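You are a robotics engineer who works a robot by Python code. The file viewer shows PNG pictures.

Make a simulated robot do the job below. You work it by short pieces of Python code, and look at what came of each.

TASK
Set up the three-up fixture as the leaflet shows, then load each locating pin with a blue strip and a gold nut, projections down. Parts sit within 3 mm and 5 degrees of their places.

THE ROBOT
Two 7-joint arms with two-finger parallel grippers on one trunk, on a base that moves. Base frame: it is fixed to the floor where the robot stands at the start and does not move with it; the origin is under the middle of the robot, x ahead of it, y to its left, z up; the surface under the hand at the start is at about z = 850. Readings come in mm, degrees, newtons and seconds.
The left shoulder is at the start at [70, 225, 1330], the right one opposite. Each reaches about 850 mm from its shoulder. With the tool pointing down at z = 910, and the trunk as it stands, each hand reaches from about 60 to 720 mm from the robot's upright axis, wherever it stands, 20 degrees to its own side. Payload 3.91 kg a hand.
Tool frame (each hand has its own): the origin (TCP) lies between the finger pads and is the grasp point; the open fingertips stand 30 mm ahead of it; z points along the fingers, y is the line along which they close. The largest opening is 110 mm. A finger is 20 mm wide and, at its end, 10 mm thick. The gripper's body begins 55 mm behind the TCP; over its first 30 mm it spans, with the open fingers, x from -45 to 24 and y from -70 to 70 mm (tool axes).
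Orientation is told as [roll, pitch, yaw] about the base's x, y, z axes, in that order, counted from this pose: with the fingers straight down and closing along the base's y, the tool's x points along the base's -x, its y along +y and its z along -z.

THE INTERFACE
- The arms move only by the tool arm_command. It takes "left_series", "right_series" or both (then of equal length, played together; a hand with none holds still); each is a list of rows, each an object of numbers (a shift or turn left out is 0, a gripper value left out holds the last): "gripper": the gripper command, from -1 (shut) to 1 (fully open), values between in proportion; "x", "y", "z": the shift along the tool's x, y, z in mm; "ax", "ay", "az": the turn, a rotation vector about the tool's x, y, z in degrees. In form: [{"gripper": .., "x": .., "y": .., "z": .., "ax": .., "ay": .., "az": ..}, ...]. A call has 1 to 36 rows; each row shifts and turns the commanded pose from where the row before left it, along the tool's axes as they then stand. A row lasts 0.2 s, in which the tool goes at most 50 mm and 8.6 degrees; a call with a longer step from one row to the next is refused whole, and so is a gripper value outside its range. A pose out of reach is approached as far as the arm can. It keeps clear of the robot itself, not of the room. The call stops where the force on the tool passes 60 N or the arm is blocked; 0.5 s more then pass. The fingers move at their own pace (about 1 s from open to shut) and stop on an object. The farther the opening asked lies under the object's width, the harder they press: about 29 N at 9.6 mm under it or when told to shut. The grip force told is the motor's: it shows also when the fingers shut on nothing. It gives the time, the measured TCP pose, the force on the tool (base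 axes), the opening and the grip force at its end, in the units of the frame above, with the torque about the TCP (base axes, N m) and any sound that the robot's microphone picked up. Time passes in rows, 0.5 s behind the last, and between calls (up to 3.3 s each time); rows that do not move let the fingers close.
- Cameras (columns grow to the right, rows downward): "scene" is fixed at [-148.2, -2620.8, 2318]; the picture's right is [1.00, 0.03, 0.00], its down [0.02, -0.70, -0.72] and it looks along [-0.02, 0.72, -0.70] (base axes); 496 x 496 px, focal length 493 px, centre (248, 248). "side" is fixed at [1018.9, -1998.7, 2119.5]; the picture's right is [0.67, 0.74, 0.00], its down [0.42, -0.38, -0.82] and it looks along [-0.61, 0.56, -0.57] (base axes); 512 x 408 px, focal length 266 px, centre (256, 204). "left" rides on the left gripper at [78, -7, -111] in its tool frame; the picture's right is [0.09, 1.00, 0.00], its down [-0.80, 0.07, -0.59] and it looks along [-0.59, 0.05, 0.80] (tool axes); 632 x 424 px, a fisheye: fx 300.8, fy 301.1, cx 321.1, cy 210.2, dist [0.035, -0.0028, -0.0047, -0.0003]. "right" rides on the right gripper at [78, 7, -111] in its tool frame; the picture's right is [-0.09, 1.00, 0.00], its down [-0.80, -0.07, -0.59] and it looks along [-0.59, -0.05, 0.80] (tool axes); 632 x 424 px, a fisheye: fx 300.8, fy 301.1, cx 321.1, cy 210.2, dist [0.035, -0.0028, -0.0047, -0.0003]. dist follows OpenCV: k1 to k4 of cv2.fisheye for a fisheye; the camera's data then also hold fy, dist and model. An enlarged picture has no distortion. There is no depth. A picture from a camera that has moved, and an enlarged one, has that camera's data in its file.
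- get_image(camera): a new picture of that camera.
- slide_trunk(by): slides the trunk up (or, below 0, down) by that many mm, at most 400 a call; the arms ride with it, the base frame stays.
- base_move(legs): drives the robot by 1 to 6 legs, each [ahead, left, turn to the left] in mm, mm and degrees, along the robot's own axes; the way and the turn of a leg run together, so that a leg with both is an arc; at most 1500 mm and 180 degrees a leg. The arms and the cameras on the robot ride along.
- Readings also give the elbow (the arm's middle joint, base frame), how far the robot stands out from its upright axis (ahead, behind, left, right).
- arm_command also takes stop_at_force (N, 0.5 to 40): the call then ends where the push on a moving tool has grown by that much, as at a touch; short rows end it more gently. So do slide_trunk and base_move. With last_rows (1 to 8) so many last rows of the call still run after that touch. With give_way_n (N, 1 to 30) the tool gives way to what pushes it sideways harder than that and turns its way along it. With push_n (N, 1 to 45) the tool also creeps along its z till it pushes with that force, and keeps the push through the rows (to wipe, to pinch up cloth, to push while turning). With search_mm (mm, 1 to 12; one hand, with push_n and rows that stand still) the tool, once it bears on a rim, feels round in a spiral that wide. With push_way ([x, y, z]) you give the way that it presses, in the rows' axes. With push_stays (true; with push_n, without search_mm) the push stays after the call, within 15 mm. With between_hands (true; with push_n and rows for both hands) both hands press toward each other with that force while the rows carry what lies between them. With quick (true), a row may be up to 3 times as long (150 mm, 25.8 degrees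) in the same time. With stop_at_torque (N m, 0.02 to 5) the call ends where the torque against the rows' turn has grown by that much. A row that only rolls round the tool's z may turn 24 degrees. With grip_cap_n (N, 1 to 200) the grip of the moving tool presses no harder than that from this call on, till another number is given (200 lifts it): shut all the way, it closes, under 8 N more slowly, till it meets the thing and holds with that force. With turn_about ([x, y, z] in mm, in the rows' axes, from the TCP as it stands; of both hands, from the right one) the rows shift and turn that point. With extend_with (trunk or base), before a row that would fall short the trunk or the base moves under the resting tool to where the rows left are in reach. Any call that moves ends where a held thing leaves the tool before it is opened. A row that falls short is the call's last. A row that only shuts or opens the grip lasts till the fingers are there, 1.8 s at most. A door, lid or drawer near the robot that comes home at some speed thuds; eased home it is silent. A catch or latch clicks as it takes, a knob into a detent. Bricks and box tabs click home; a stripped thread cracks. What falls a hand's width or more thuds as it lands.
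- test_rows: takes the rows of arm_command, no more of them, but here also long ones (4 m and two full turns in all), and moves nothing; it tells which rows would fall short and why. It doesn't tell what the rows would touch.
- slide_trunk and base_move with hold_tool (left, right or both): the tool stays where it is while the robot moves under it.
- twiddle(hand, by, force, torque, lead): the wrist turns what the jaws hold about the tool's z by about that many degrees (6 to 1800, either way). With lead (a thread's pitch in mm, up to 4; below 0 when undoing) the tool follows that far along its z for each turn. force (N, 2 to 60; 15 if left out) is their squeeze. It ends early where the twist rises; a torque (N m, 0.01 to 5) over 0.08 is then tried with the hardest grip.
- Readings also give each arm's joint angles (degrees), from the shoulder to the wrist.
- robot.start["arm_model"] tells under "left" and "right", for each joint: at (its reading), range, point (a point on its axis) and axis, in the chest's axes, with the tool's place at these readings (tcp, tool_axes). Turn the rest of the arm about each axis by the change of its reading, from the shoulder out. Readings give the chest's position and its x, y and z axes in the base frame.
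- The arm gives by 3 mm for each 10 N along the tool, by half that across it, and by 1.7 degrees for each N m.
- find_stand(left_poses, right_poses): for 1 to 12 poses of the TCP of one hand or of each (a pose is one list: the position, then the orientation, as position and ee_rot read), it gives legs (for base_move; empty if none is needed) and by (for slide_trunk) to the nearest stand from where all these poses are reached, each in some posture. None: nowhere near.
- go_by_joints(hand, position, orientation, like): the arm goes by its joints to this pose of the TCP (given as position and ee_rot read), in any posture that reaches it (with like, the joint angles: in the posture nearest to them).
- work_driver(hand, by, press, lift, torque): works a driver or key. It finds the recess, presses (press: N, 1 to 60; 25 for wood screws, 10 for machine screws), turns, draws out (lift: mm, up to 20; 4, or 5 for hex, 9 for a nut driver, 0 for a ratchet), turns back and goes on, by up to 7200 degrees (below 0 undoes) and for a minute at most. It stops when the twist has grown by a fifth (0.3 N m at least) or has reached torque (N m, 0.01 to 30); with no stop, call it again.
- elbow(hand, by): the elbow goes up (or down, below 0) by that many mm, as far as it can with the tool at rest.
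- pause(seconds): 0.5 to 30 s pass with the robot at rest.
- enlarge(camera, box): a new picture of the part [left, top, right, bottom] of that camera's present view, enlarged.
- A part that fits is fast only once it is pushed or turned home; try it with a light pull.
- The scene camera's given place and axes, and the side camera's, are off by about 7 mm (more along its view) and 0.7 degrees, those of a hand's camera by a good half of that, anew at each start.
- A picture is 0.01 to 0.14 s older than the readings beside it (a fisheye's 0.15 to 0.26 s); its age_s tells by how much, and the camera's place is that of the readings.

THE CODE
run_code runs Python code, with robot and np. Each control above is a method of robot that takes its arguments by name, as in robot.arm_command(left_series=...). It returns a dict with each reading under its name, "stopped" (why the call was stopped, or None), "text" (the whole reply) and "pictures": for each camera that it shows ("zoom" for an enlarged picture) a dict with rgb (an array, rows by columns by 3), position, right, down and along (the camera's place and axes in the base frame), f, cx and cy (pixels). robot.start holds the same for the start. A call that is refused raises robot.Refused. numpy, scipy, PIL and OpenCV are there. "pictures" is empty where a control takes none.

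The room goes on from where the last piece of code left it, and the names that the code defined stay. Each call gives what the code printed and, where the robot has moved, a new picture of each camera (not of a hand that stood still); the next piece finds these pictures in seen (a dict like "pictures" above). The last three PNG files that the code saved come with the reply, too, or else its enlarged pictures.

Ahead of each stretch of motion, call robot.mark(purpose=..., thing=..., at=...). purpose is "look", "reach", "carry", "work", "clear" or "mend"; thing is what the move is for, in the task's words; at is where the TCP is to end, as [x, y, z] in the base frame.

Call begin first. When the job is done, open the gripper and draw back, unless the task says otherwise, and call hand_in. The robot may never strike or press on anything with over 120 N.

Request:
begin()

```text
The code runs in /workdir/runs/start0.
clock: 0.0
left_position: [462.9, 303.0, 1119.7]
left_ee_rot: [0.1, 0.1, 0.1]
left_force: [-0.1, -0.6, -0.1]
left_ft_torque: [-0.01, 0.0, -0.01]
left_gripper_width: 110.2
left_grip_force: 0.0
left_joint angles: [120.0, 58.0, -117.8, 106.0, -83.9, 14.2, 135.0]
left_elbow: [226.6, 470.9, 1407.9]
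right_position: [520.5, -148.1, 1112.7]
right_ee_rot: [0.0, 0.0, 0.0]
right_force: [-0.1, -0.4, 0.8]
right_ft_torque: [-0.01, -0.02, 0.01]
right_gripper_width: 110.1
right_grip_force: 0.1
right_joint angles: [106.9, 31.4, -104.9, 90.8, -83.8, 14.1, 148.3]
right_elbow: [327.8, -364.1, 1399.9]
trunk travel left (down, up): [-825.0, 115.0]
robot x, y, heading: [-2.5, 1.3, 0.0]
stands out: [571.0, 265.0, 548.0, 438.0]
chest position: [4.9, 1.0, 1331.0]
chest axes: [[1.0, 0.0, -0.0044], [0.0, 1.0, -0.0008], [0.0044, 0.0008, 1.0]]
at 0 s; pictures: scene, right, left, side
```

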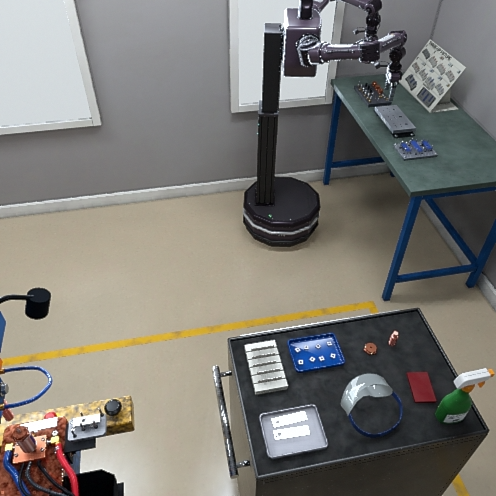

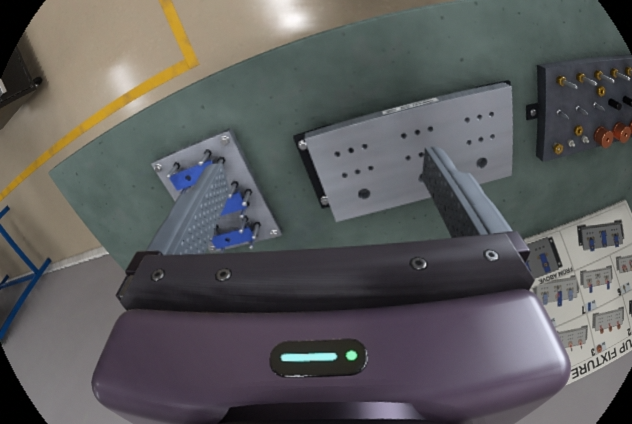

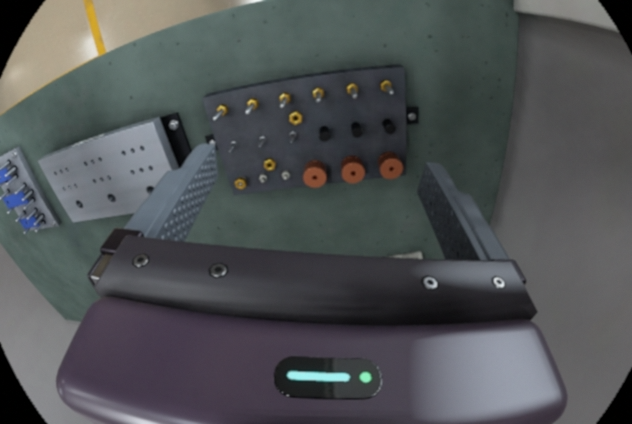

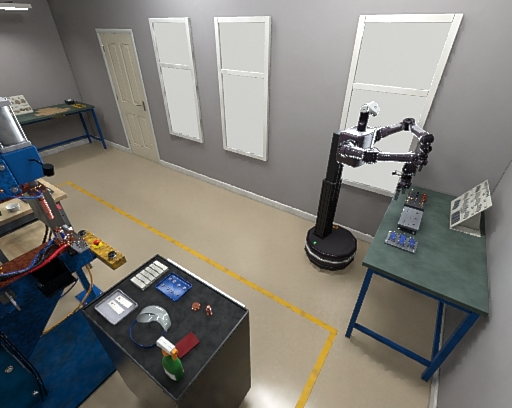

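```python
import numpy as np, cv2
from PIL import Image
print(robot.start.keys())
for k,v in robot.start['pictures'].items():
    print(k,{a:(b if a!='rgb' else b.shape) for a,b in v.items()})
r=robot.enlarge(camera='scene',box=[390,30,480,120]); Image.fromarray(r['pictures']['zoom']['rgb']).save('a.png')
print(r['text']); print({a:(b if a!='rgb' else b.shape) for a,b in r['pictures']['zoom'].items()})
r=robot.enlarge(camera='scene',box=[345,70,445,170]); Image.fromarray(r['pictures']['zoom']['rgb']).save('b.png')
r=robot.enlarge(camera='right',box=[512,190,632,390]); Image.fromarray(r['pictures']['zoom']['rgb']).save('c.png')
print(robot.start['arm_model'])
```

```text
dict_keys(['stopped', 'text', 'clock', 'left_position', 'left_ee_rot', 'left_force', 'left_ft_torque', 'left_gripper_width', 'left_grip_force', 'left_joint angles', 'left_elbow', 'right_position', 'right_ee_rot', 'right_force', 'right_ft_torque', 'right_gripper_width', 'right_grip_force', 'right_joint angles', 'right_elbow', 'trunk travel left (down, up)', 'robot x, y, heading', 'stands out', 'chest position', 'chest axes', 'pictures', 'arm_model'])
scene {'position': array([ -148.2, -2620.8,  2318. ]), 'right': array([0.9997, 0.0251, 0.    ]), 'down': array([ 0.0175, -0.6966, -0.7172]), 'along': array([-0.018 ,  0.717 , -0.6968]), 'f': 493.1, 'cx': 248.0, 'cy': 248.0, 'age_s': 0.077, 'rgb': (496, 496, 3)}
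right {'position': array([ 442.8, -139. , 1224.3]), 'right': array([ 8.89e-02,  9.96e-01, -1.00e-04]), 'down': array([ 0.8011, -0.0714,  0.5942]), 'along': array([ 0.5919, -0.053 , -0.8043]), 'f': 300.8, 'cx': 321.1, 'cy': 210.2, 'fy': 301.1, 'dist': array([ 0.035 , -0.0028, -0.0047, -0.0003]), 'model': 'fisheye', 'age_s': 0.233, 'rgb': (424, 632, 3)}
left {'position': array([ 384.7,  296.4, 1230.8]), 'right': array([-8.96e-02,  9.96e-01, -8.00e-04]), 'down': array([0.8022, 0.0727, 0.5926]), 'along': array([ 0.5903,  0.0524, -0.8055]), 'f': 300.8, 'cx': 321.1, 'cy': 210.2, 'fy': 301.1, 'dist': array([ 0.035 , -0.0028, -0.0047, -0.0003]), 'model': 'fisheye', 'age_s': 0.238, 'rgb': (424, 632, 3)}
side {'position': array([ 1018.9, -1998.7,  2119.5]), 'right': array([0.6742, 0.7386, 0.    ]), 'down': array([ 0.418 , -0.3816, -0.8244]), 'along': array([-0.6089,  0.5558, -0.566 ]), 'f': 266.4, 'cx': 256.0, 'cy': 204.0, 'age_s': 0.105, 'rgb': (408, 512, 3)}
5.51 times; it has an f, cx and cy of its own
{'position': array([ -148.2, -2620.8,  2318. ]), 'right': array([0.9997, 0.0251, 0.    ]), 'down': array([ 0.0175, -0.6966, -0.7172]), 'along': array([-0.018 ,  0.717 , -0.6968]), 'f': 2717.4, 'cx': -782.6, 'cy': 1201.4, 'age_s': 0.077, 'rgb': (496, 496, 3)}
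{'left': {'at': [120.05, 58.01, -117.83, 106.05, -83.9, 14.17, 135.03], 'range': [[-66.0, 170.0], [-23.0, 147.0], [-147.0, 147.0], [2.0, 144.0], [-84.0, 84.0], [-115.0, 115.0], [-172.0, 172.0]], 'point': [[64.1, 154.0, 0.6], [64.1, 224.0, 0.7], [105.3, 300.3, 24.8], [219.0, 469.0, 80.5], [438.6, 287.6, 57.5], [452.1, 300.6, -15.1], [452.5, 300.7, -70.1]], 'axis': [[0.0, -1.0, -0.0008], [-0.5045, -0.0007, 0.8634], [-0.4574, -0.8479, -0.2679], [0.1042, 0.2481, -0.9631], [-0.6837, -0.6854, -0.2505], [-0.7071, 0.7071, -0.0048], [-0.0076, -0.0008, 1.0]], 'slides': [False, False, False, False, False, False, False], 'tcp': [453.5, 300.8, -205.1], 'tool_axes': [[-1.0, -0.0005, -0.0076], [-0.0005, 1.0, 0.0008], [0.0076, 0.0008, -1.0]]}, 'right': {'at': [106.91, 31.42, -104.91, 90.78, -83.76, 14.11, 148.28], 'range': [[-66.0, 170.0], [-23.0, 147.0], [-147.0, 147.0], [2.0, 144.0], [-84.0, 84.0], [-115.0, 115.0], [-172.0, 172.0]], 'point': [[64.2, -156.0, 0.4], [64.2, -226.0, 0.3], [137.5, -272.9, 22.9], [319.9, -366.0, 73.8], [492.0, -139.1, 50.3], [508.2, -148.7, -22.3], [508.6, -148.6, -77.3]], 'axis': [[0.0, -1.0, -0.0008], [0.2951, 0.0007, -0.9555], [0.8153, -0.5216, 0.2514], [-0.157, 0.2188, 0.963], [0.8228, -0.5103, 0.2501], [0.5259, 0.8506, 0.0053], [0.0083, 0.0011, -1.0]], 'slides': [False, False, False, False, False, False, False], 'tcp': [509.7, -148.5, -212.3], 'tool_axes': [[-1.0, 0.0001, -0.0083], [0.0001, 1.0, 0.0011], [0.0083, 0.0011, -1.0]]}}
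at 0 s; pictures: a.png, b.png, c.png
```

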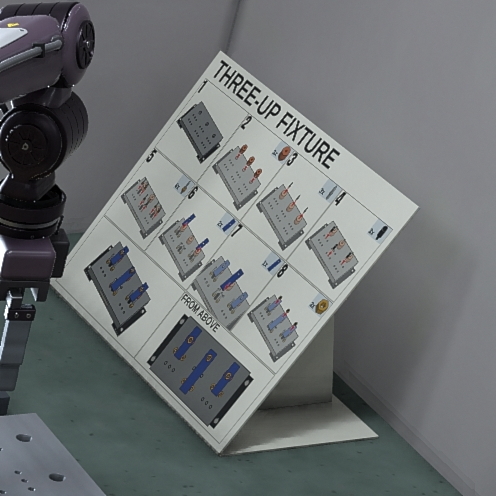

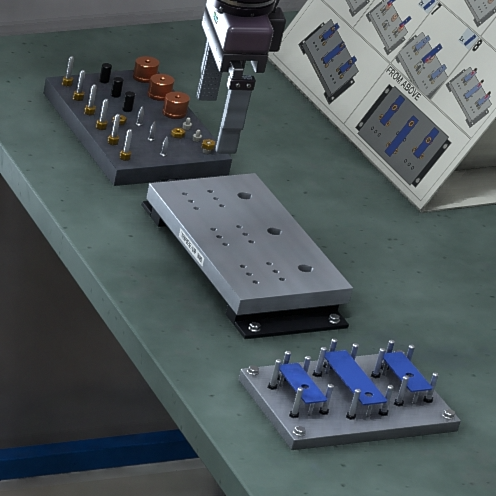

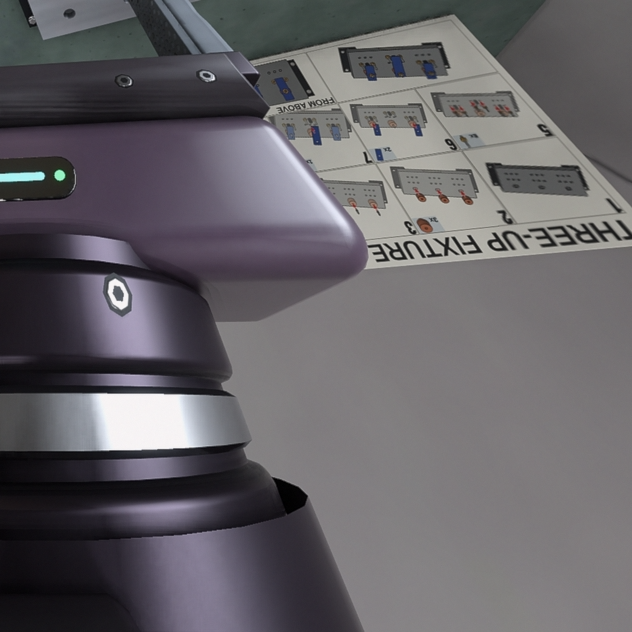

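```python
def zoom(cam,box,name=None):
    r=robot.enlarge(camera=cam,box=[int(b) for b in box]); p=r['pictures']['zoom']
    if name: Image.fromarray(p['rgb']).save(name)
    return p
z1=zoom('right',[528,225,632,329],'a.png')
z2=zoom('left',[200,50,420,210],'b.png')
z3=zoom('side',[440,172,502,234],'c.png')
for z in (z1,z2,z3):print({a:(b if a!='rgb' else b.shape) for a,b in z.items()})
```

```text
{'position': array([ 442.8, -139. , 1224.3]), 'right': array([ 8.89e-02,  9.96e-01, -1.00e-04]), 'down': array([ 0.8011, -0.0714,  0.5942]), 'along': array([ 0.5919, -0.053 , -0.8043]), 'f': 685.1, 'cx': -552.0, 'cy': 70.1, 'age_s': 0.233, 'rgb': (632, 632, 3)}
{'position': array([ 384.7,  296.4, 1230.8]), 'right': array([-8.96e-02,  9.96e-01, -8.00e-04]), 'down': array([0.8022, 0.0727, 0.5926]), 'along': array([ 0.5903,  0.0524, -0.8055]), 'f': 752.9, 'cx': 350.7, 'cy': 547.9, 'age_s': 0.238, 'rgb': (632, 632, 3)}
{'position': array([ 1018.9, -1998.7,  2119.5]), 'right': array([0.6742, 0.7386, 0.    ]), 'down': array([ 0.418 , -0.3816, -0.8244]), 'along': array([-0.6089,  0.5558, -0.566 ]), 'f': 1753.1, 'cx': -1158.8, 'cy': 210.6, 'age_s': 0.105, 'rgb': (408, 512, 3)}
at 0 s; pictures: a.png, b.png, c.png
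```

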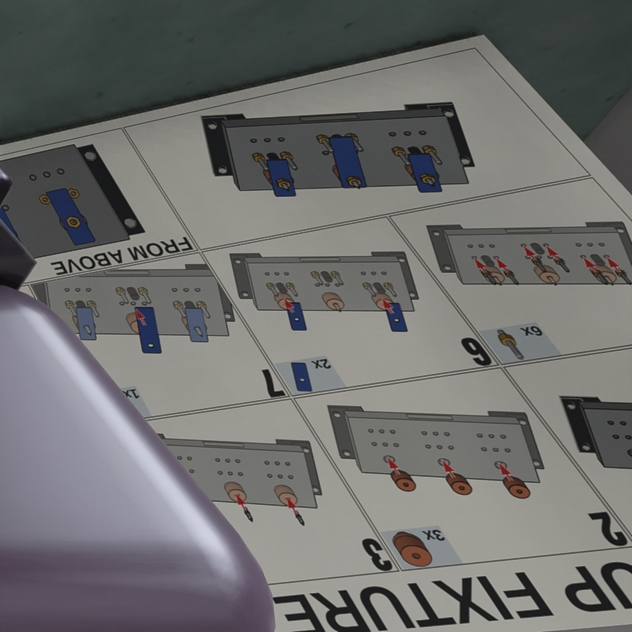

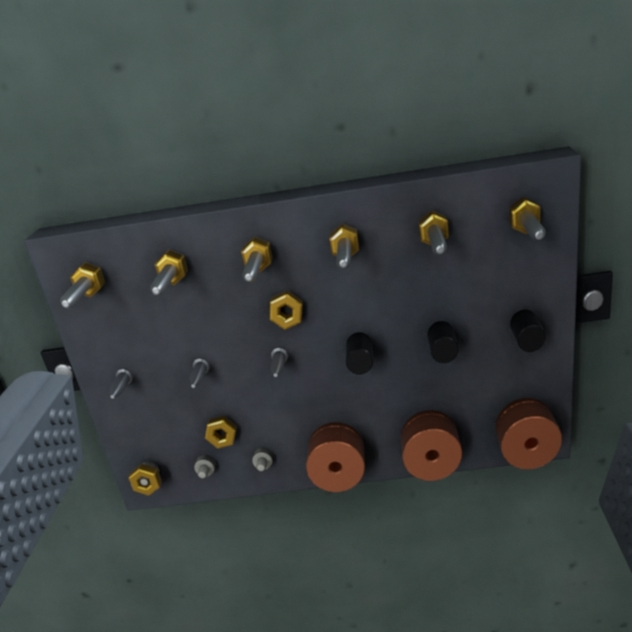

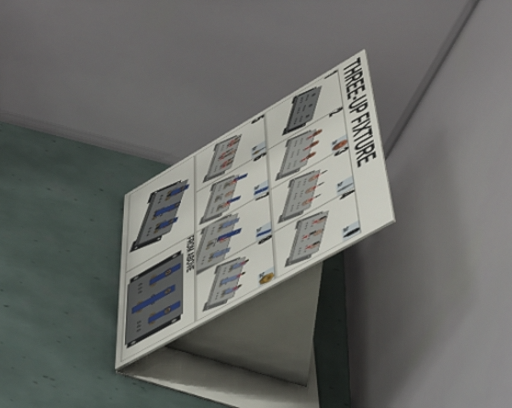

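```python
z1=zoom('left',[222,105,327,210],'a.png')
z2=zoom('right',[525,70,630,175],'b.png')
z3=zoom('scene',[350,70,400,120],'c.png')
for z in (z1,z2,z3):print({a:(b if a!='rgb' else b.shape) for a,b in z.items()})
```

```text
{'position': array([ 384.7,  296.4, 1230.8]), 'right': array([-8.96e-02,  9.96e-01, -8.00e-04]), 'down': array([0.8022, 0.0727, 0.5926]), 'along': array([ 0.5903,  0.0524, -0.8055]), 'f': 1684.0, 'cx': 596.9, 'cy': 632.6, 'age_s': 0.238, 'rgb': (632, 632, 3)}
{'position': array([ 442.8, -139. , 1224.3]), 'right': array([ 8.89e-02,  9.96e-01, -1.00e-04]), 'down': array([ 0.8011, -0.0714,  0.5942]), 'along': array([ 0.5919, -0.053 , -0.8043]), 'f': 647.1, 'cx': -513.3, 'cy': 619.7, 'age_s': 0.233, 'rgb': (632, 632, 3)}
{'position': array([ -148.2, -2620.8,  2318. ]), 'right': array([0.9997, 0.0251, 0.    ]), 'down': array([ 0.0175, -0.6966, -0.7172]), 'along': array([-0.018 ,  0.717 , -0.6968]), 'f': 4891.3, 'cx': -1011.8, 'cy': 1765.8, 'age_s': 0.077, 'rgb': (496, 496, 3)}
at 0 s; pictures: a.png, b.png, c.png
```

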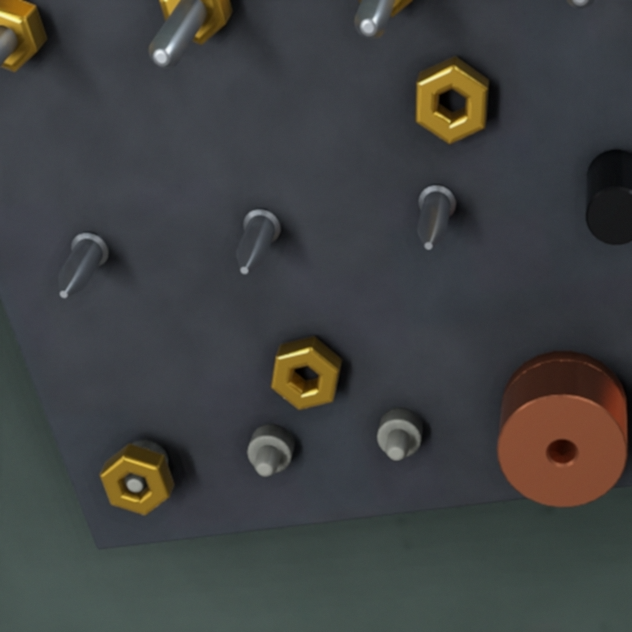

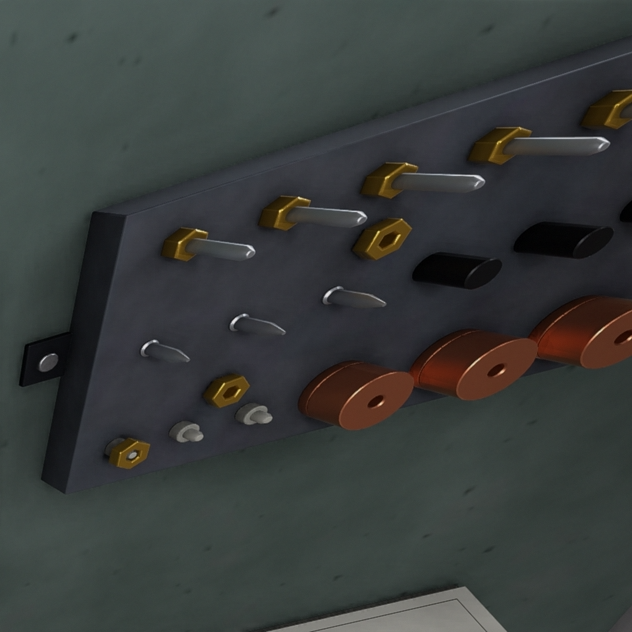

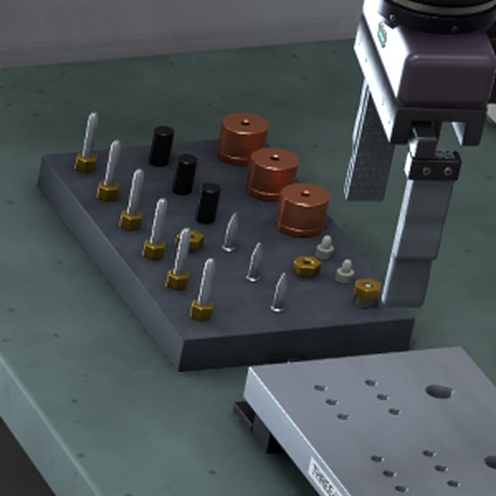

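```python
z4=zoom('right',[290,60,520,230],'a.png')
z5=zoom('right',[145,120,290,260],'b.png')
z6=zoom('left',[35,100,200,235],'c.png')
for z in (z4,z5,z6):print({a:(b if a!='rgb' else b.shape) for a,b in z.items()})
```

```text
{'position': array([ 442.8, -139. , 1224.3]), 'right': array([ 8.89e-02,  9.96e-01, -1.00e-04]), 'down': array([ 0.8011, -0.0714,  0.5942]), 'along': array([ 0.5919, -0.053 , -0.8043]), 'f': 662.9, 'cx': 74.2, 'cy': 501.1, 'age_s': 0.233, 'rgb': (632, 632, 3)}
{'position': array([ 442.8, -139. , 1224.3]), 'right': array([ 8.89e-02,  9.96e-01, -1.00e-04]), 'down': array([ 0.8011, -0.0714,  0.5942]), 'along': array([ 0.5919, -0.053 , -0.8043]), 'f': 1106.9, 'cx': 746.6, 'cy': 403.8, 'age_s': 0.233, 'rgb': (632, 632, 3)}
{'position': array([ 384.7,  296.4, 1230.8]), 'right': array([-8.96e-02,  9.96e-01, -8.00e-04]), 'down': array([0.8022, 0.0727, 0.5926]), 'along': array([ 0.5903,  0.0524, -0.8055]), 'f': 628.7, 'cx': 898.4, 'cy': 452.2, 'age_s': 0.238, 'rgb': (632, 632, 3)}
at 0 s; pictures: a.png, b.png, c.png
```

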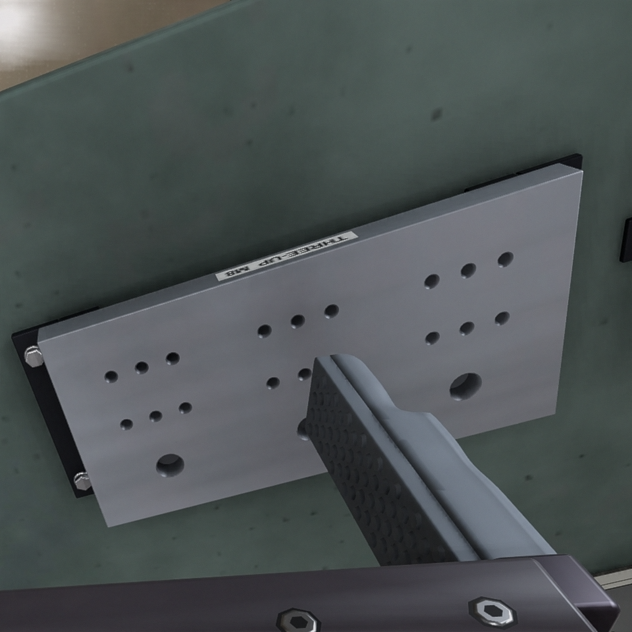

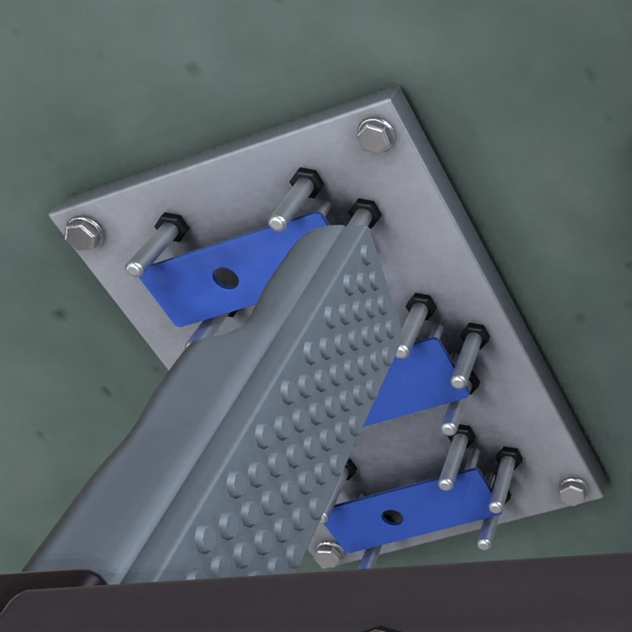

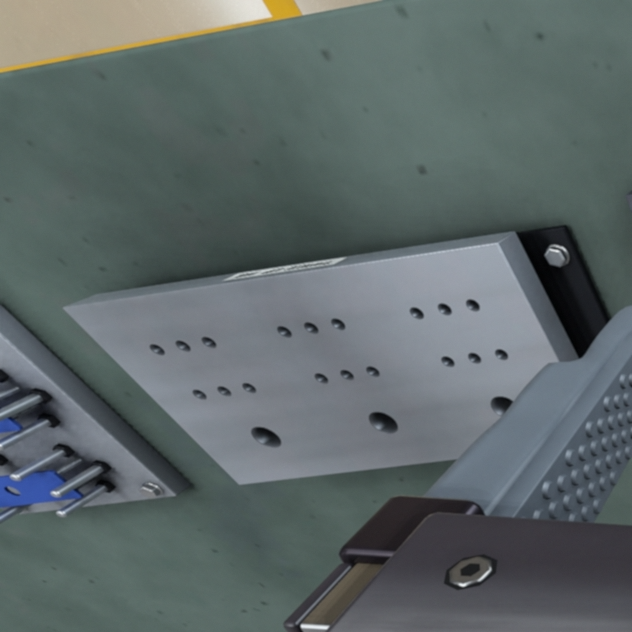

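```python
def zrot(cam,box,name):
    p=zoom(cam,box); Image.fromarray(np.rot90(p['rgb'],2).copy()).resize((948,948),Image.LANCZOS).save(name); return p
zrot('right',[560,215,632,287],'a.png')
zrot('right',[520,225,590,295],'b.png')
p=zoom('scene',[400,55,465,115]); Image.fromarray(p['rgb']).resize((992,992),Image.LANCZOS).save('c.png')
```

```text
at 0 s; pictures: a.png, b.png, c.png
```

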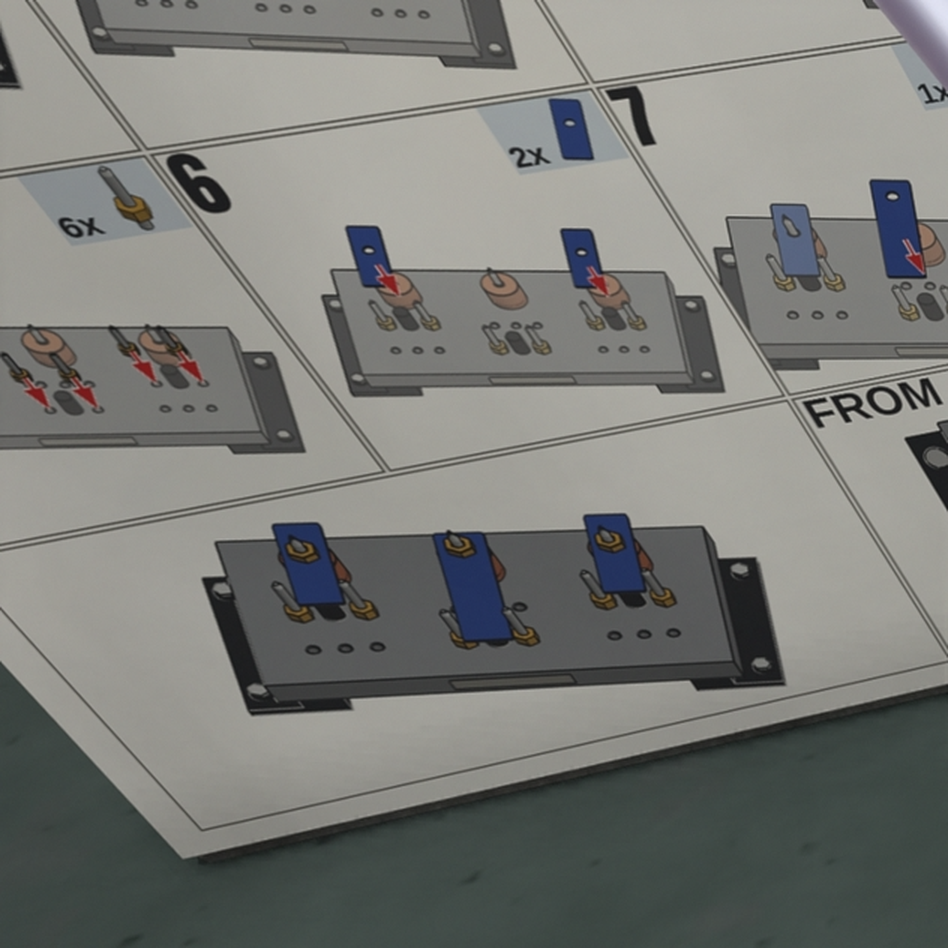

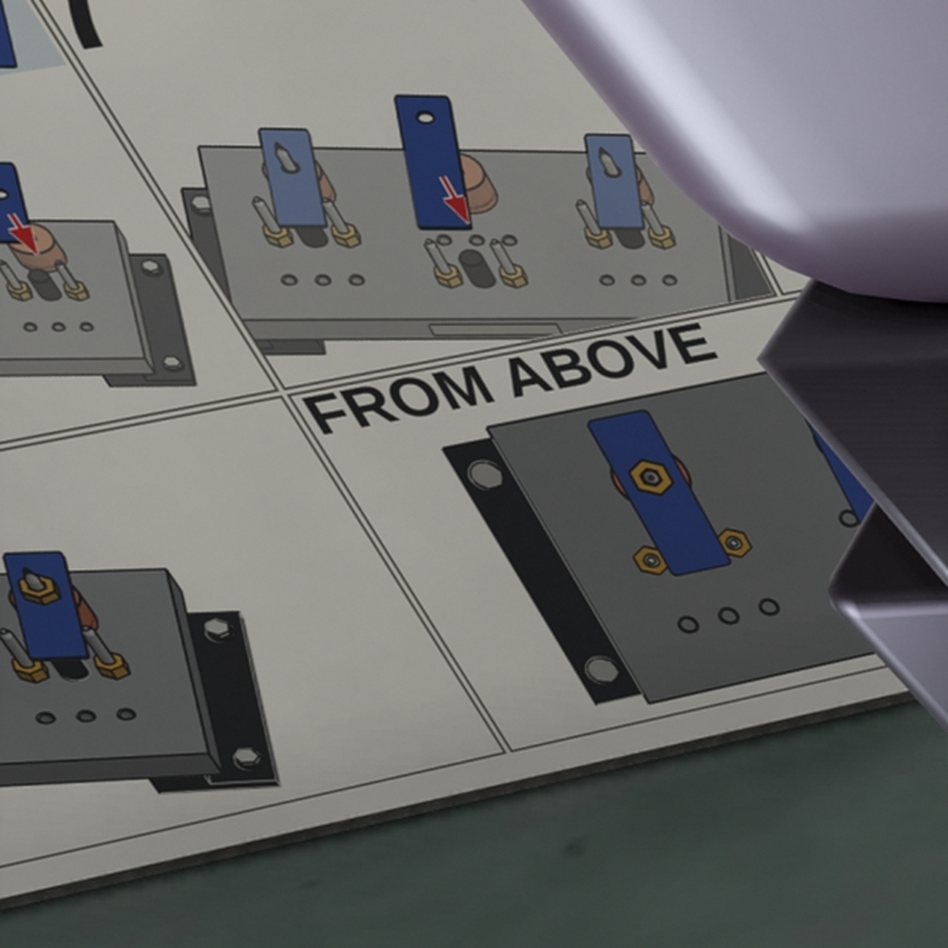

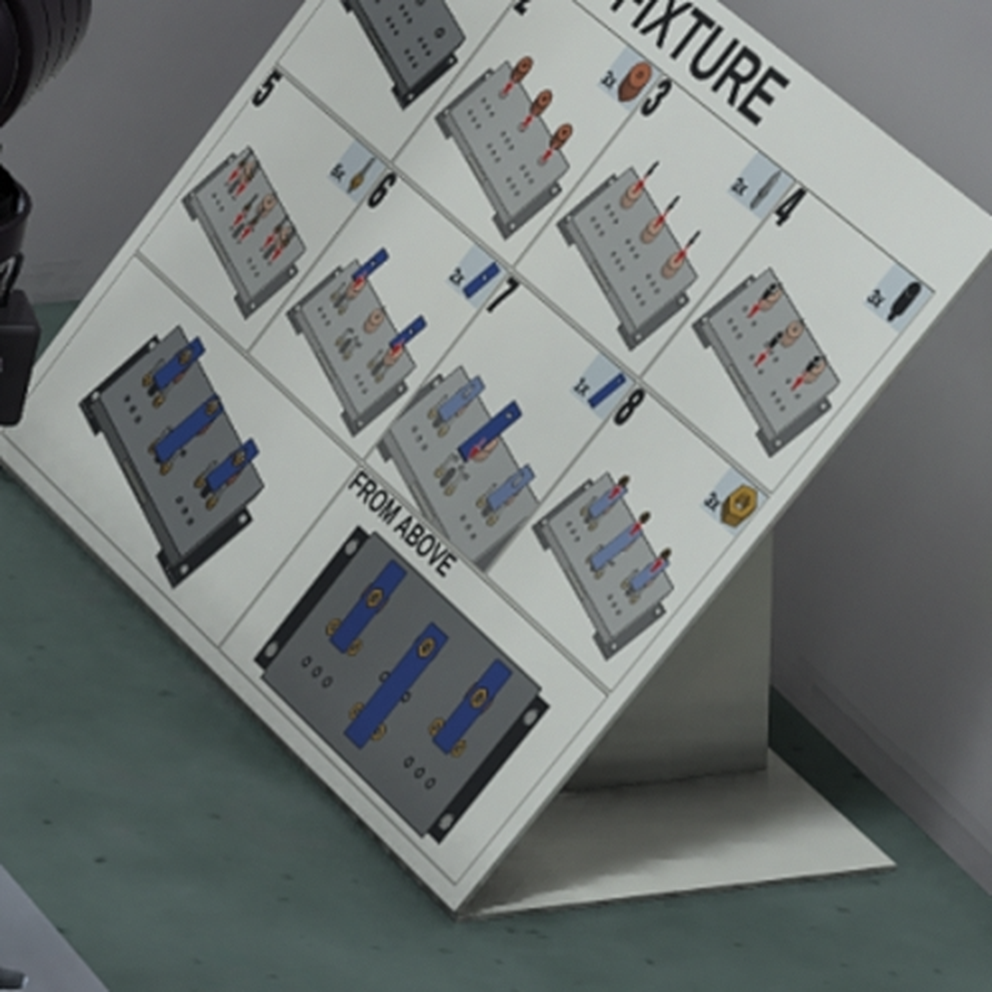

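```python
from scipy.spatial.transform import Rotation as Rot
from scipy.optimize import least_squares
np.set_printoptions(precision=2,suppress=True,linewidth=160)
def camR(p): return np.array([p['right'],p['down'],p['along']],float)
def ray(p,uv):
    u,v=uv
    if p.get('model')=='fisheye':
        K=np.array([[p['f'],0,p['cx']],[0,p['fy'],p['cy']],[0,0,1.]])
        x,y=cv2.fisheye.undistortPoints(np.array([[[u,v]]],float),K,np.array(p['dist'],float))[0,0]
    else: x,y=(u-p['cx'])/p['f'],(v-p['cy'])/p['f']
    d=camR(p).T@np.array([x,y,1.]); return np.array(p['position'],float),d/np.linalg.norm(d)
def proj(p,X):
    X=np.atleast_2d(np.array(X,float)); c=(X-p['position'])@camR(p).T
    if p.get('model')=='fisheye':
        r=np.hypot(c[:,0],c[:,1]); th=np.arctan2(r,c[:,2]); k=p['dist']
        td=th*(1+k[0]*th**2+k[1]*th**4+k[2]*th**6+k[3]*th**8)
        o=np.c_[p['f']*td*c[:,0]/r+p['cx'],p['fy']*td*c[:,1]/r+p['cy']]
    else: o=np.c_[p['f']*c[:,0]/c[:,2]+p['cx'],p['f']*c[:,1]/c[:,2]+p['cy']]
    return o[0] if len(o)==1 else o
def onz(p,uv,z):
    o,d=ray(p,uv); return o+d*(z-o[2])/d[2]
def tri(obs):
    A=np.zeros((3,3));b=np.zeros(3)
    for p,uv in obs:
        o,d=ray(p,uv);M=np.eye(3)-np.outer(d,d);A+=M;b+=M@o
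    X=np.linalg.solve(A,b)
    return X,[float(np.linalg.norm(np.cross(X-ray(p,uv)[0],ray(p,uv)[1]))) for p,uv in obs]
for a,b in [((111,376),(157,349)),((173,358),(208,342)),((264,330),(284,331)),((432,281),(417,313)),((505,259),(472,304)),((502,318),(501,354)),((126,424),(199,394)),((170,465),(265,437)),((465,386),(503,406)),((582,171),(499,243)),((108,526),(240,484)),((38,340),(63,307))]:
    print(tri([(z4,a),(z6,b)]))
print('rack')
for a,b in [((133,455),(134,484)),((188,359),(63,294)),((284,331),(244,270)),((385,304),(428,245)),((376,402),(562,452)),((200,437),(264,468)),((268,418),(396,452)),((364,218),(161,57)),((66,493),(99,548)),((231,392),(305,378)),((388,240),(452,103))]:
    print(tri([(z2,a),(z1,b)]))
```

```text
(array([ 601.73, -133.59,  890.04]), [3.267307688844124, 3.267307688844109])
(array([593.87, -99.81, 890.46]), [3.327873344696907, 3.3278733446966844])
(array([582.84, -52.04, 889.36]), [3.2816688941668923, 3.281668894166883])
(array([564.42,  30.27, 888.72]), [3.4388577504292144, 3.4388577504291393])
(array([556.28,  63.75, 888.43]), [3.751918104116271, 3.751918104116255])
(array([587.62,  71.16, 888.32]), [3.370430322393803, 3.370430322393864])
(array([ 632.79, -126.67,  889.87]), [3.1571836758775986, 3.157183675877635])
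(array([ 663.43, -101.57,  890.13]), [2.9080779652026214, 2.908077965202593])
(array([625.84,  61.82, 888.56]), [3.392719845429016, 3.3927198454290353])
(array([519.15,  88.59, 886.75]), [3.6722328736834817, 3.6722328736836576])
(array([ 708.31, -141.31,  888.71]), [2.636217971799768, 2.6362179717996814])
(array([ 577.77, -170.92,  890.12]), [3.005032919569598, 3.0050329195695955])
rack
(array([610.25, 203.44, 881.41]), [3.2709374627291923, 3.270937462729353])
(array([555.58, 194.62, 892.63]), [3.1991549326335478, 3.199154932633761])
(array([546.52, 234.02, 891.99]), [3.053614314373386, 3.0536143143733665])
(array([537.78, 273.54, 891.77]), [3.511590628921114, 3.511590628921107])
(array([587.77, 306.18, 888.69]), [3.3167602889879797, 3.3167602889876875])
(array([603.02, 234.98, 881.03]), [3.200953928274684, 3.2009539282744996])
(array([595.97, 266.59, 880.05]), [2.9461781036444394, 2.9461781036443417])
(array([497.48, 222.51, 906.78]), [3.525249586572046, 3.525249586572196])
(array([638.77, 189.38, 867.83]), [2.878290905606353, 2.8782909056063075])
(array([581.28, 244.3 , 874.87]), [3.4202733483994954, 3.420273348399547])
(array([513.22, 276.56, 874.43]), [4.077191671039864, 4.077191671040019])
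at 0 s; pictures: none, as the robot has not moved
```

```python
R0=np.diag([-1.,1,-1])
def toolR(rpy): return Rot.from_euler('xyz',rpy,degrees=True).as_matrix()@R0
S=robot.start
def pose(r,h): return np.array(r[h+'_position'],float),toolR(r[h+'_ee_rot'])
for h in('left','right'):
    P,R=pose(S,h);p=S['pictures'][h]
    print(h,R.T@(p['position']-P)); print(np.round(camR(p)@R,4))
def draw(p,pts,col=(255,0,0),im=None,r=2):
    im=p['rgb'].copy() if im is None else im
    for uv in np.atleast_2d(proj(p,pts)):
        cv2.circle(im,(int(round(uv[0]*16)),int(round(uv[1]*16))),r*16,col,1,cv2.LINE_AA,4)
    return im
ims=[]
for h in('left','right'):
    P,R=pose(S,h)
    for box in ([140,130,260,250],[400,130,520,250]):
        p=zoom(h,box)
        pts=[P+R@np.array([x,y,z]) for x in(-10,10) for y in(-65,-55,55,65) for z in(30,20,10,0,-10,-20)]
        ims.append(draw(p,pts))
Image.fromarray(np.hstack(ims[:2])).save('a.png');Image.fromarray(np.hstack(ims[2:])).save('b.png')
```

```text
left [  78.41   -6.27 -110.97]
[[ 0.09  1.    0.  ]
 [-0.8   0.07 -0.59]
 [-0.59  0.05  0.8 ]]
right [  77.7    9.1 -111.6]
[[-0.09  1.    0.  ]
 [-0.8  -0.07 -0.59]
 [-0.59 -0.05  0.8 ]]
at 0 s; pictures: a.png, b.png
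```

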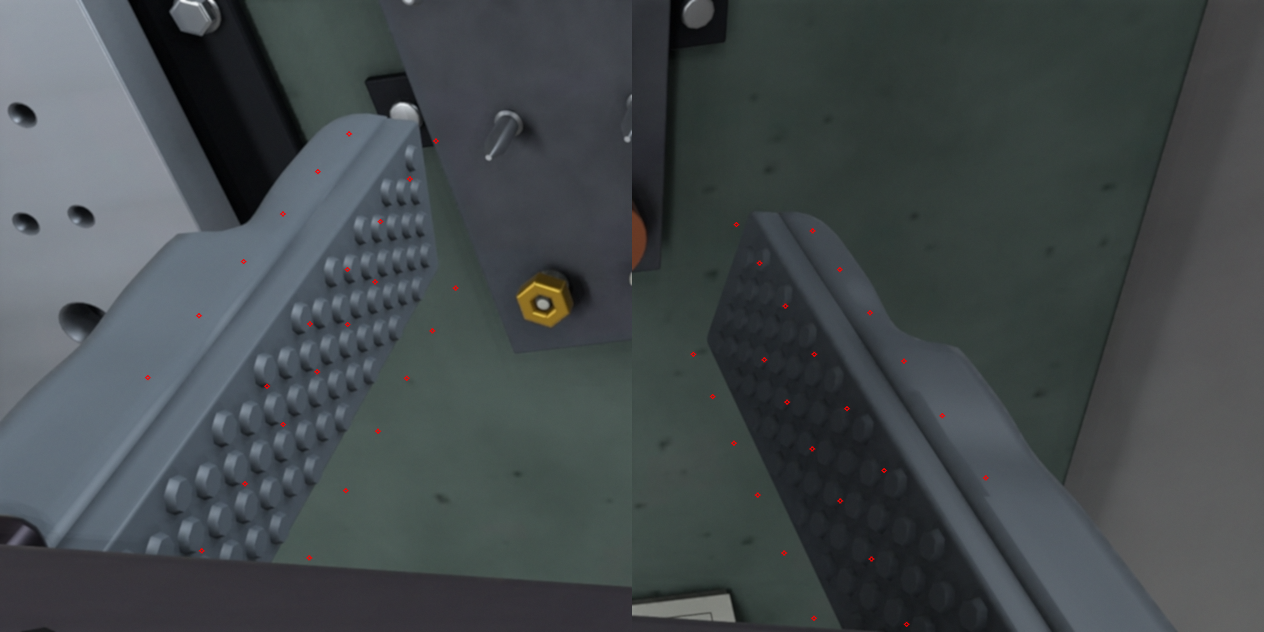

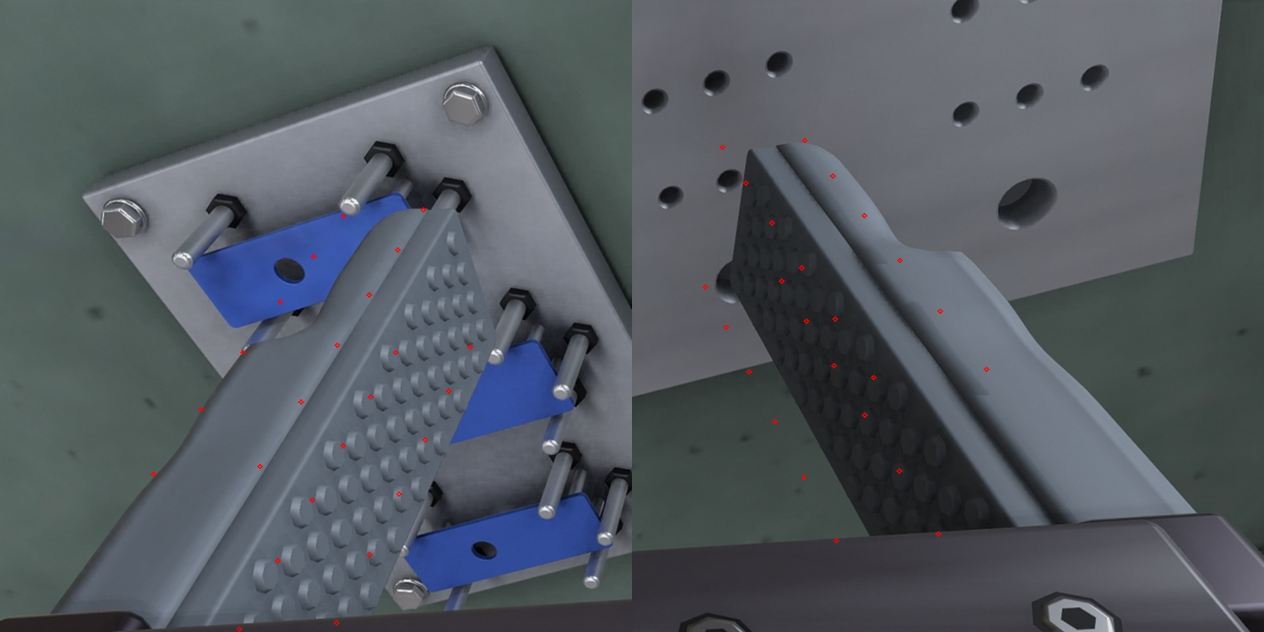

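```python
s1=zoom('scene',[390,125,442,165]); Image.fromarray(s1['rgb']).resize((992,992),Image.BICUBIC).save('a.png')
s2=zoom('left',[0,140,70,240],'b.png')
s3=zoom('side',[380,222,424,258]); Image.fromarray(s3['rgb']).resize((1024,816),Image.BICUBIC).save('c.png')
```

```text
at 0 s; pictures: a.png, b.png, c.png
```

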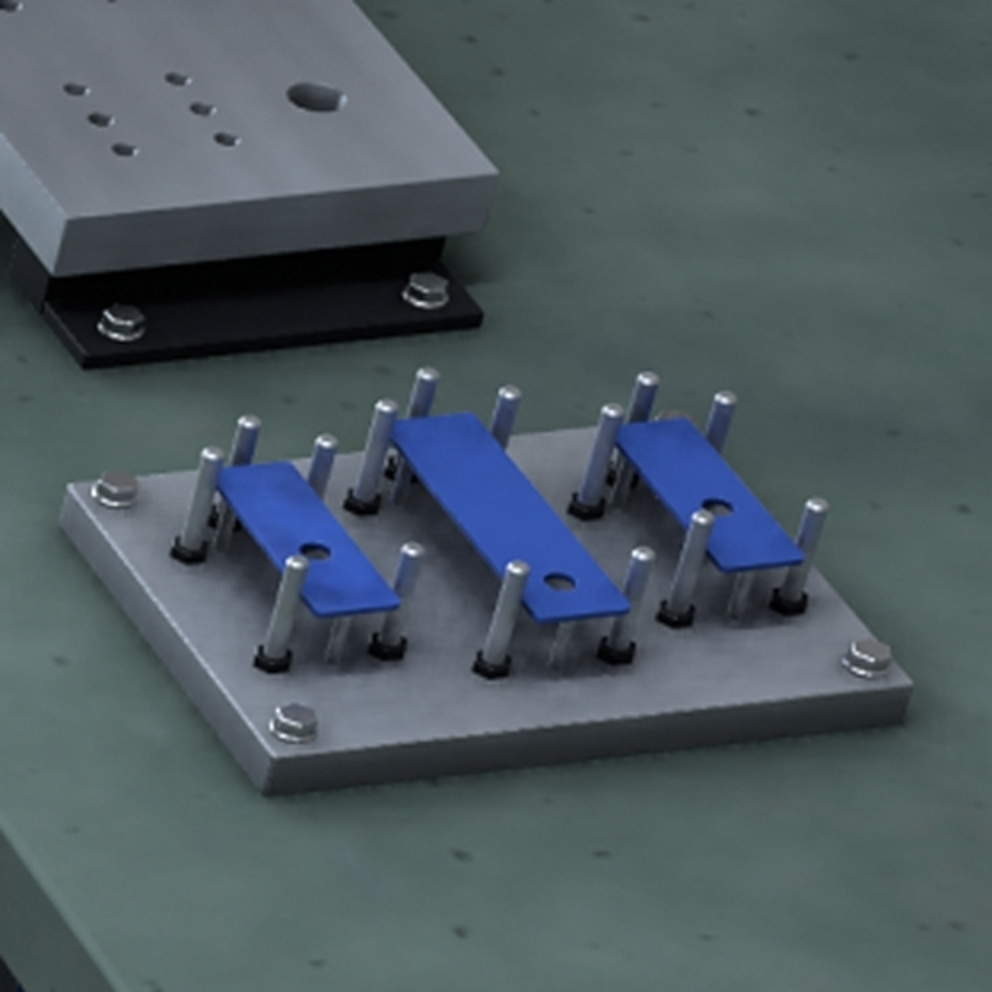

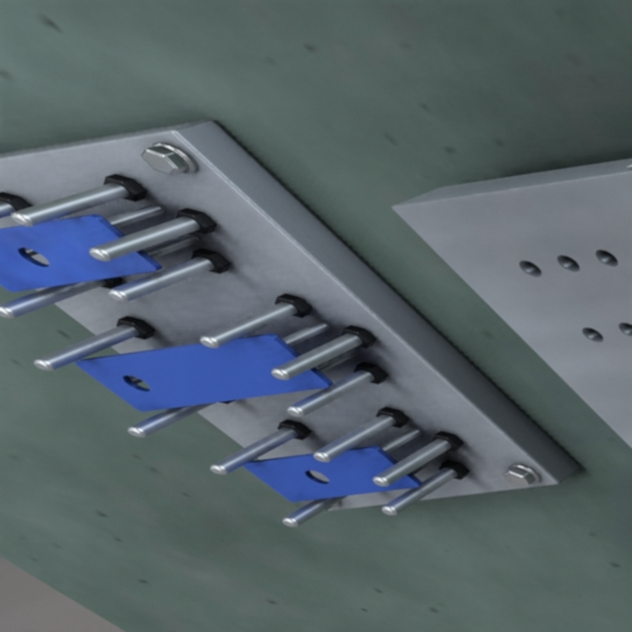

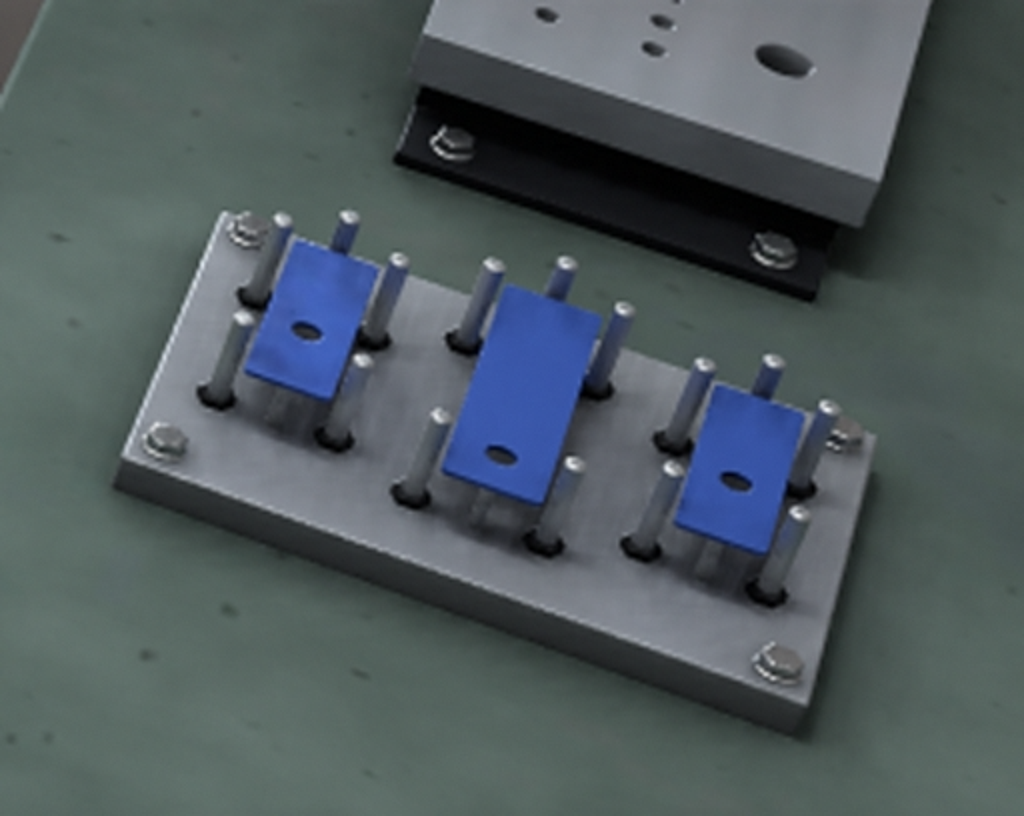

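```python
print('leaflet corners',onz(S['pictures']['scene'],(430,112),850),onz(S['pictures']['scene'],(399,82),850))
for a,b in [((226,278),(33,257)),((393,517),(316,476)),((375,132),(160,157)),((572,491),(520,473)),((134,268),None),((277,223),(21,219)),((402,352),(208,342)),((458,382),(279,374)),((445,484),(321,458)),((485,545),(389,511))]:
    if b: print(tri([(z5,a),(s2,b)]))
ST={'r':S}
def cur(h): return pose(ST['r'],h)
def gcmd(w): return float(np.clip(w/55.-1,-1,1))
def Rz(yaw): return toolR([0,0,yaw])
def curve(pts,rad=25):
    pts=[np.array(p,float) for p in pts]; out=[pts[0]]
    for i in range(1,len(pts)-1):
        a,b,c=pts[i-1],pts[i],pts[i+1]; la,lc=np.linalg.norm(b-a),np.linalg.norm(c-b)
        rr=rad[i-1] if hasattr(rad,'__len__') else rad
        ra=min(rr,la*(0.5 if i>1 else 0.95)); rc=min(rr,lc*(0.5 if i<len(pts)-2 else 0.95))
        p0=b+(a-b)/la*ra; p2=b+(c-b)/lc*rc
        for t in np.linspace(0,1,12): out.append((1-t)**2*p0+2*t*(1-t)*b+t*t*p2)
    out.append(pts[-1]); return np.array(out)
def plan(h,wps,Rt=None,w=None,n=None,vmax=40,rad=25,turn=(0,1),wat=0,start=None,yawturn=None):
    P,R=cur(h) if start is None else start
    C=curve([P]+list(wps),rad); s=np.r_[0,np.cumsum(np.linalg.norm(np.diff(C,axis=0),axis=1))]; L=max(s[-1],1e-6)
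    rv=np.zeros(3) if Rt is None else Rot.from_matrix(R.T@Rt).as_rotvec()
    ang=np.degrees(np.linalg.norm(rv))
    if n is None: n=int(max(2,np.ceil(L*1.57/vmax),np.ceil(ang*1.6/8.0/(turn[1]-turn[0]))))
    rows=[];Pp,Rp=P,R
    for i in range(1,n+1):
        t=i/n; e=0.5-0.5*np.cos(np.pi*t); X=np.array([np.interp(e*L,s,C[:,k]) for k in range(3)])
        tt=np.clip((t-turn[0])/(turn[1]-turn[0]),0,1); Rn=R@Rot.from_rotvec(rv*(0.5-0.5*np.cos(np.pi*tt))).as_matrix()
        d=Rp.T@(X-Pp); a=np.degrees(Rot.from_matrix(Rp.T@Rn).as_rotvec())
        row=dict(x=d[0],y=d[1],z=d[2],ax=a[0],ay=a[1],az=a[2]); row={k:round(float(v),4) for k,v in row.items()}
        if w is not None and t>=wat: row['gripper']=gcmd(w)
        rows.append(row); Pp,Rp=X,Rn
    return rows
def show(r,h):
    ST['r']=r
    print(h,'t',r['clock'],'pos',r[h+'_position'],'rot',r[h+'_ee_rot'],'F',r[h+'_force'],'T',r[h+'_ft_torque'],'w',r[h+'_gripper_width'],'gf',r[h+'_grip_force'],'stopped',r['stopped'])
    extra=[l for l in r['text'].split('\n') if not any(l.startswith(k) for k in('left_','right_','clock','trunk travel','robot x','stands out','chest'))]
    if extra: print('   |',' | '.join(extra))
YL=-77.
rowsL=plan('left',[[588,306,1000],[588,306,952]],Rz(YL),w=44,rad=45,n=18,turn=(0,0.9))
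rowsR=plan('right',[[545,-350,1090]],Rz(20),w=34,n=18)
print(robot.test_rows(left_series=rowsL,right_series=rowsR)['text'])
for tgt in([664,-101,925],[600,-134,945],[497,222,920],[570,385,902]):
    print(tgt,robot.test_rows(left_series=plan('left',[[588,306,1000],tgt],Rz(YL),n=30))['text'])
```

```text
leaflet corners [870.17  81.04 850.  ] [761.71 471.49 850.  ]
(array([ 616.44, -336.79,  887.58]), [3.256027193100189, 3.2560271931001696])
(array([ 731.56, -309.95,  887.02]), [3.0526969603102616, 3.0526969603102554])
(array([ 575.5 , -276.88,  869.9 ]), [3.351874790945235, 3.351874790944753])
(array([ 741.19, -240.6 ,  866.29]), [3.4901069751822287, 3.490106975182051])
(array([ 592.19, -306.42,  898.4 ]), [3.3508554524789504, 3.3508554524790486])
(array([ 645.11, -279.3 ,  898.86]), [3.1457520371983176, 3.1457520371984318])
(array([ 660.2 , -263.08,  898.16]), [3.005635821294561, 3.0056358212947147])
(array([ 708.09, -279.93,  897.79]), [2.408295804608179, 2.4082958046079113])
(array([ 740.7 , -271.78,  897.89]), [2.7123545561615265, 2.712354556161619])
every row is in reach
[664, -101, 925] left hand would fall short: row 21, 22, 23, 24, 25, 26, 27, 28, 29 (row 21: joint 3 at its end (1 is at the shoulder); short by 17.0 mm and 2.0 degrees; no clear posture reaches the last pose from here; it does with the base 71.0 mm ahead and -71.0 to the left and the trunk moved by -150.0; with extend_with the robot looks for a place from which the rows are in reach)
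[600, -134, 945] left hand would fall short: row 22, 23, 24, 25, 26, 27, 28, 29 (row 22: the arm would meet the other arm; short by 13.0 mm and 2.0 degrees; no clear posture reaches the last pose from here; it does with the base 0.0 mm ahead and -100.0 to the left and the trunk moved by -150.0; it does with the tool turned by [-29.0, -7.0, 0.0] degrees about the base axes; with extend_with the robot looks for a place from which the rows are in reach)
[497, 222, 920] every row is in reach
[570, 385, 902] every row is in reach
at 0 s; pictures: scene, side
```

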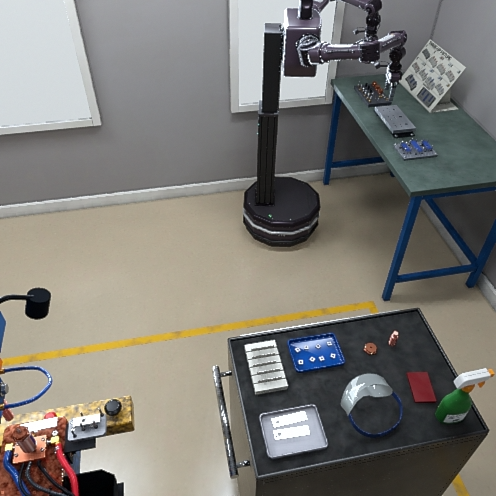

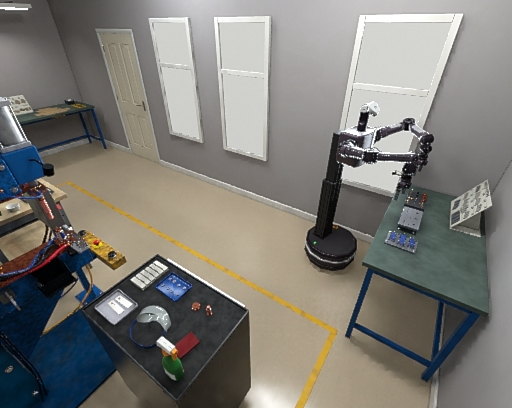

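```python
Lp=[[664,-101,915,0,0,-77],[664,-101,1000,0,0,-77],[600,-134,945,0,0,-77],[633,-127,1000,0,0,-77],[570,385,900,0,0,-77],[462,418,920,0,0,-77],[497,222,920,0,0,-77],[610,203,900,0,0,-77]]
Rp=[[614,-330,910,0,0,103],[730,-303,910,0,0,103],[730,-303,980,0,0,103],[610,55,940,0,0,193],[610,55,1000,0,0,193],[650,-105,940,0,0,193]]
for kw in (dict(left_poses=Lp),dict(right_poses=Rp),dict(left_poses=Lp,right_poses=Rp)):
    r=robot.find_stand(**kw); print(r['text'] if r else r)
print([onz(S['pictures']['right'],uv,850) for uv in[(50,172),(150,103),(300,44),(450,5),(85,222)]])
print([onz(S['pictures']['left'],uv,850) for uv in[(10,112),(150,40),(260,5),(515,10),(505,200)]])
p=zoom('scene',[230,60,496,310]);Image.fromarray(p['rgb']).resize((992,992),Image.BICUBIC).save('a.png')
p=zoom('side',[290,90,512,390]);Image.fromarray(p['rgb']).resize((1024,816),Image.BICUBIC).save('b.png')
```

```text
legs: [[150.0, -150.0, 0.0]]
by: 0.0
legs: [[150.0, 0.0, 0.0]]
by: -100.0
legs: [[225.0, -75.0, 0.0]]
by: 0.0
[array([ 585.58, -657.97,  850.  ]), array([ 514.94, -381.77,  850.  ]), array([ 473.9, -166.8,  850. ]), array([430.17,  15.84, 850.  ]), array([ 705.6 , -633.17,  850.  ])]
[array([ 492.3 , -268.64,  850.  ]), array([411.82,  76.32, 850.  ]), array([374.12, 223.45, 850.  ]), array([322.15, 541.61, 850.  ]), array([613.42, 635.14, 850.  ])]
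at 0 s; pictures: scene, side, a.png, b.png
```

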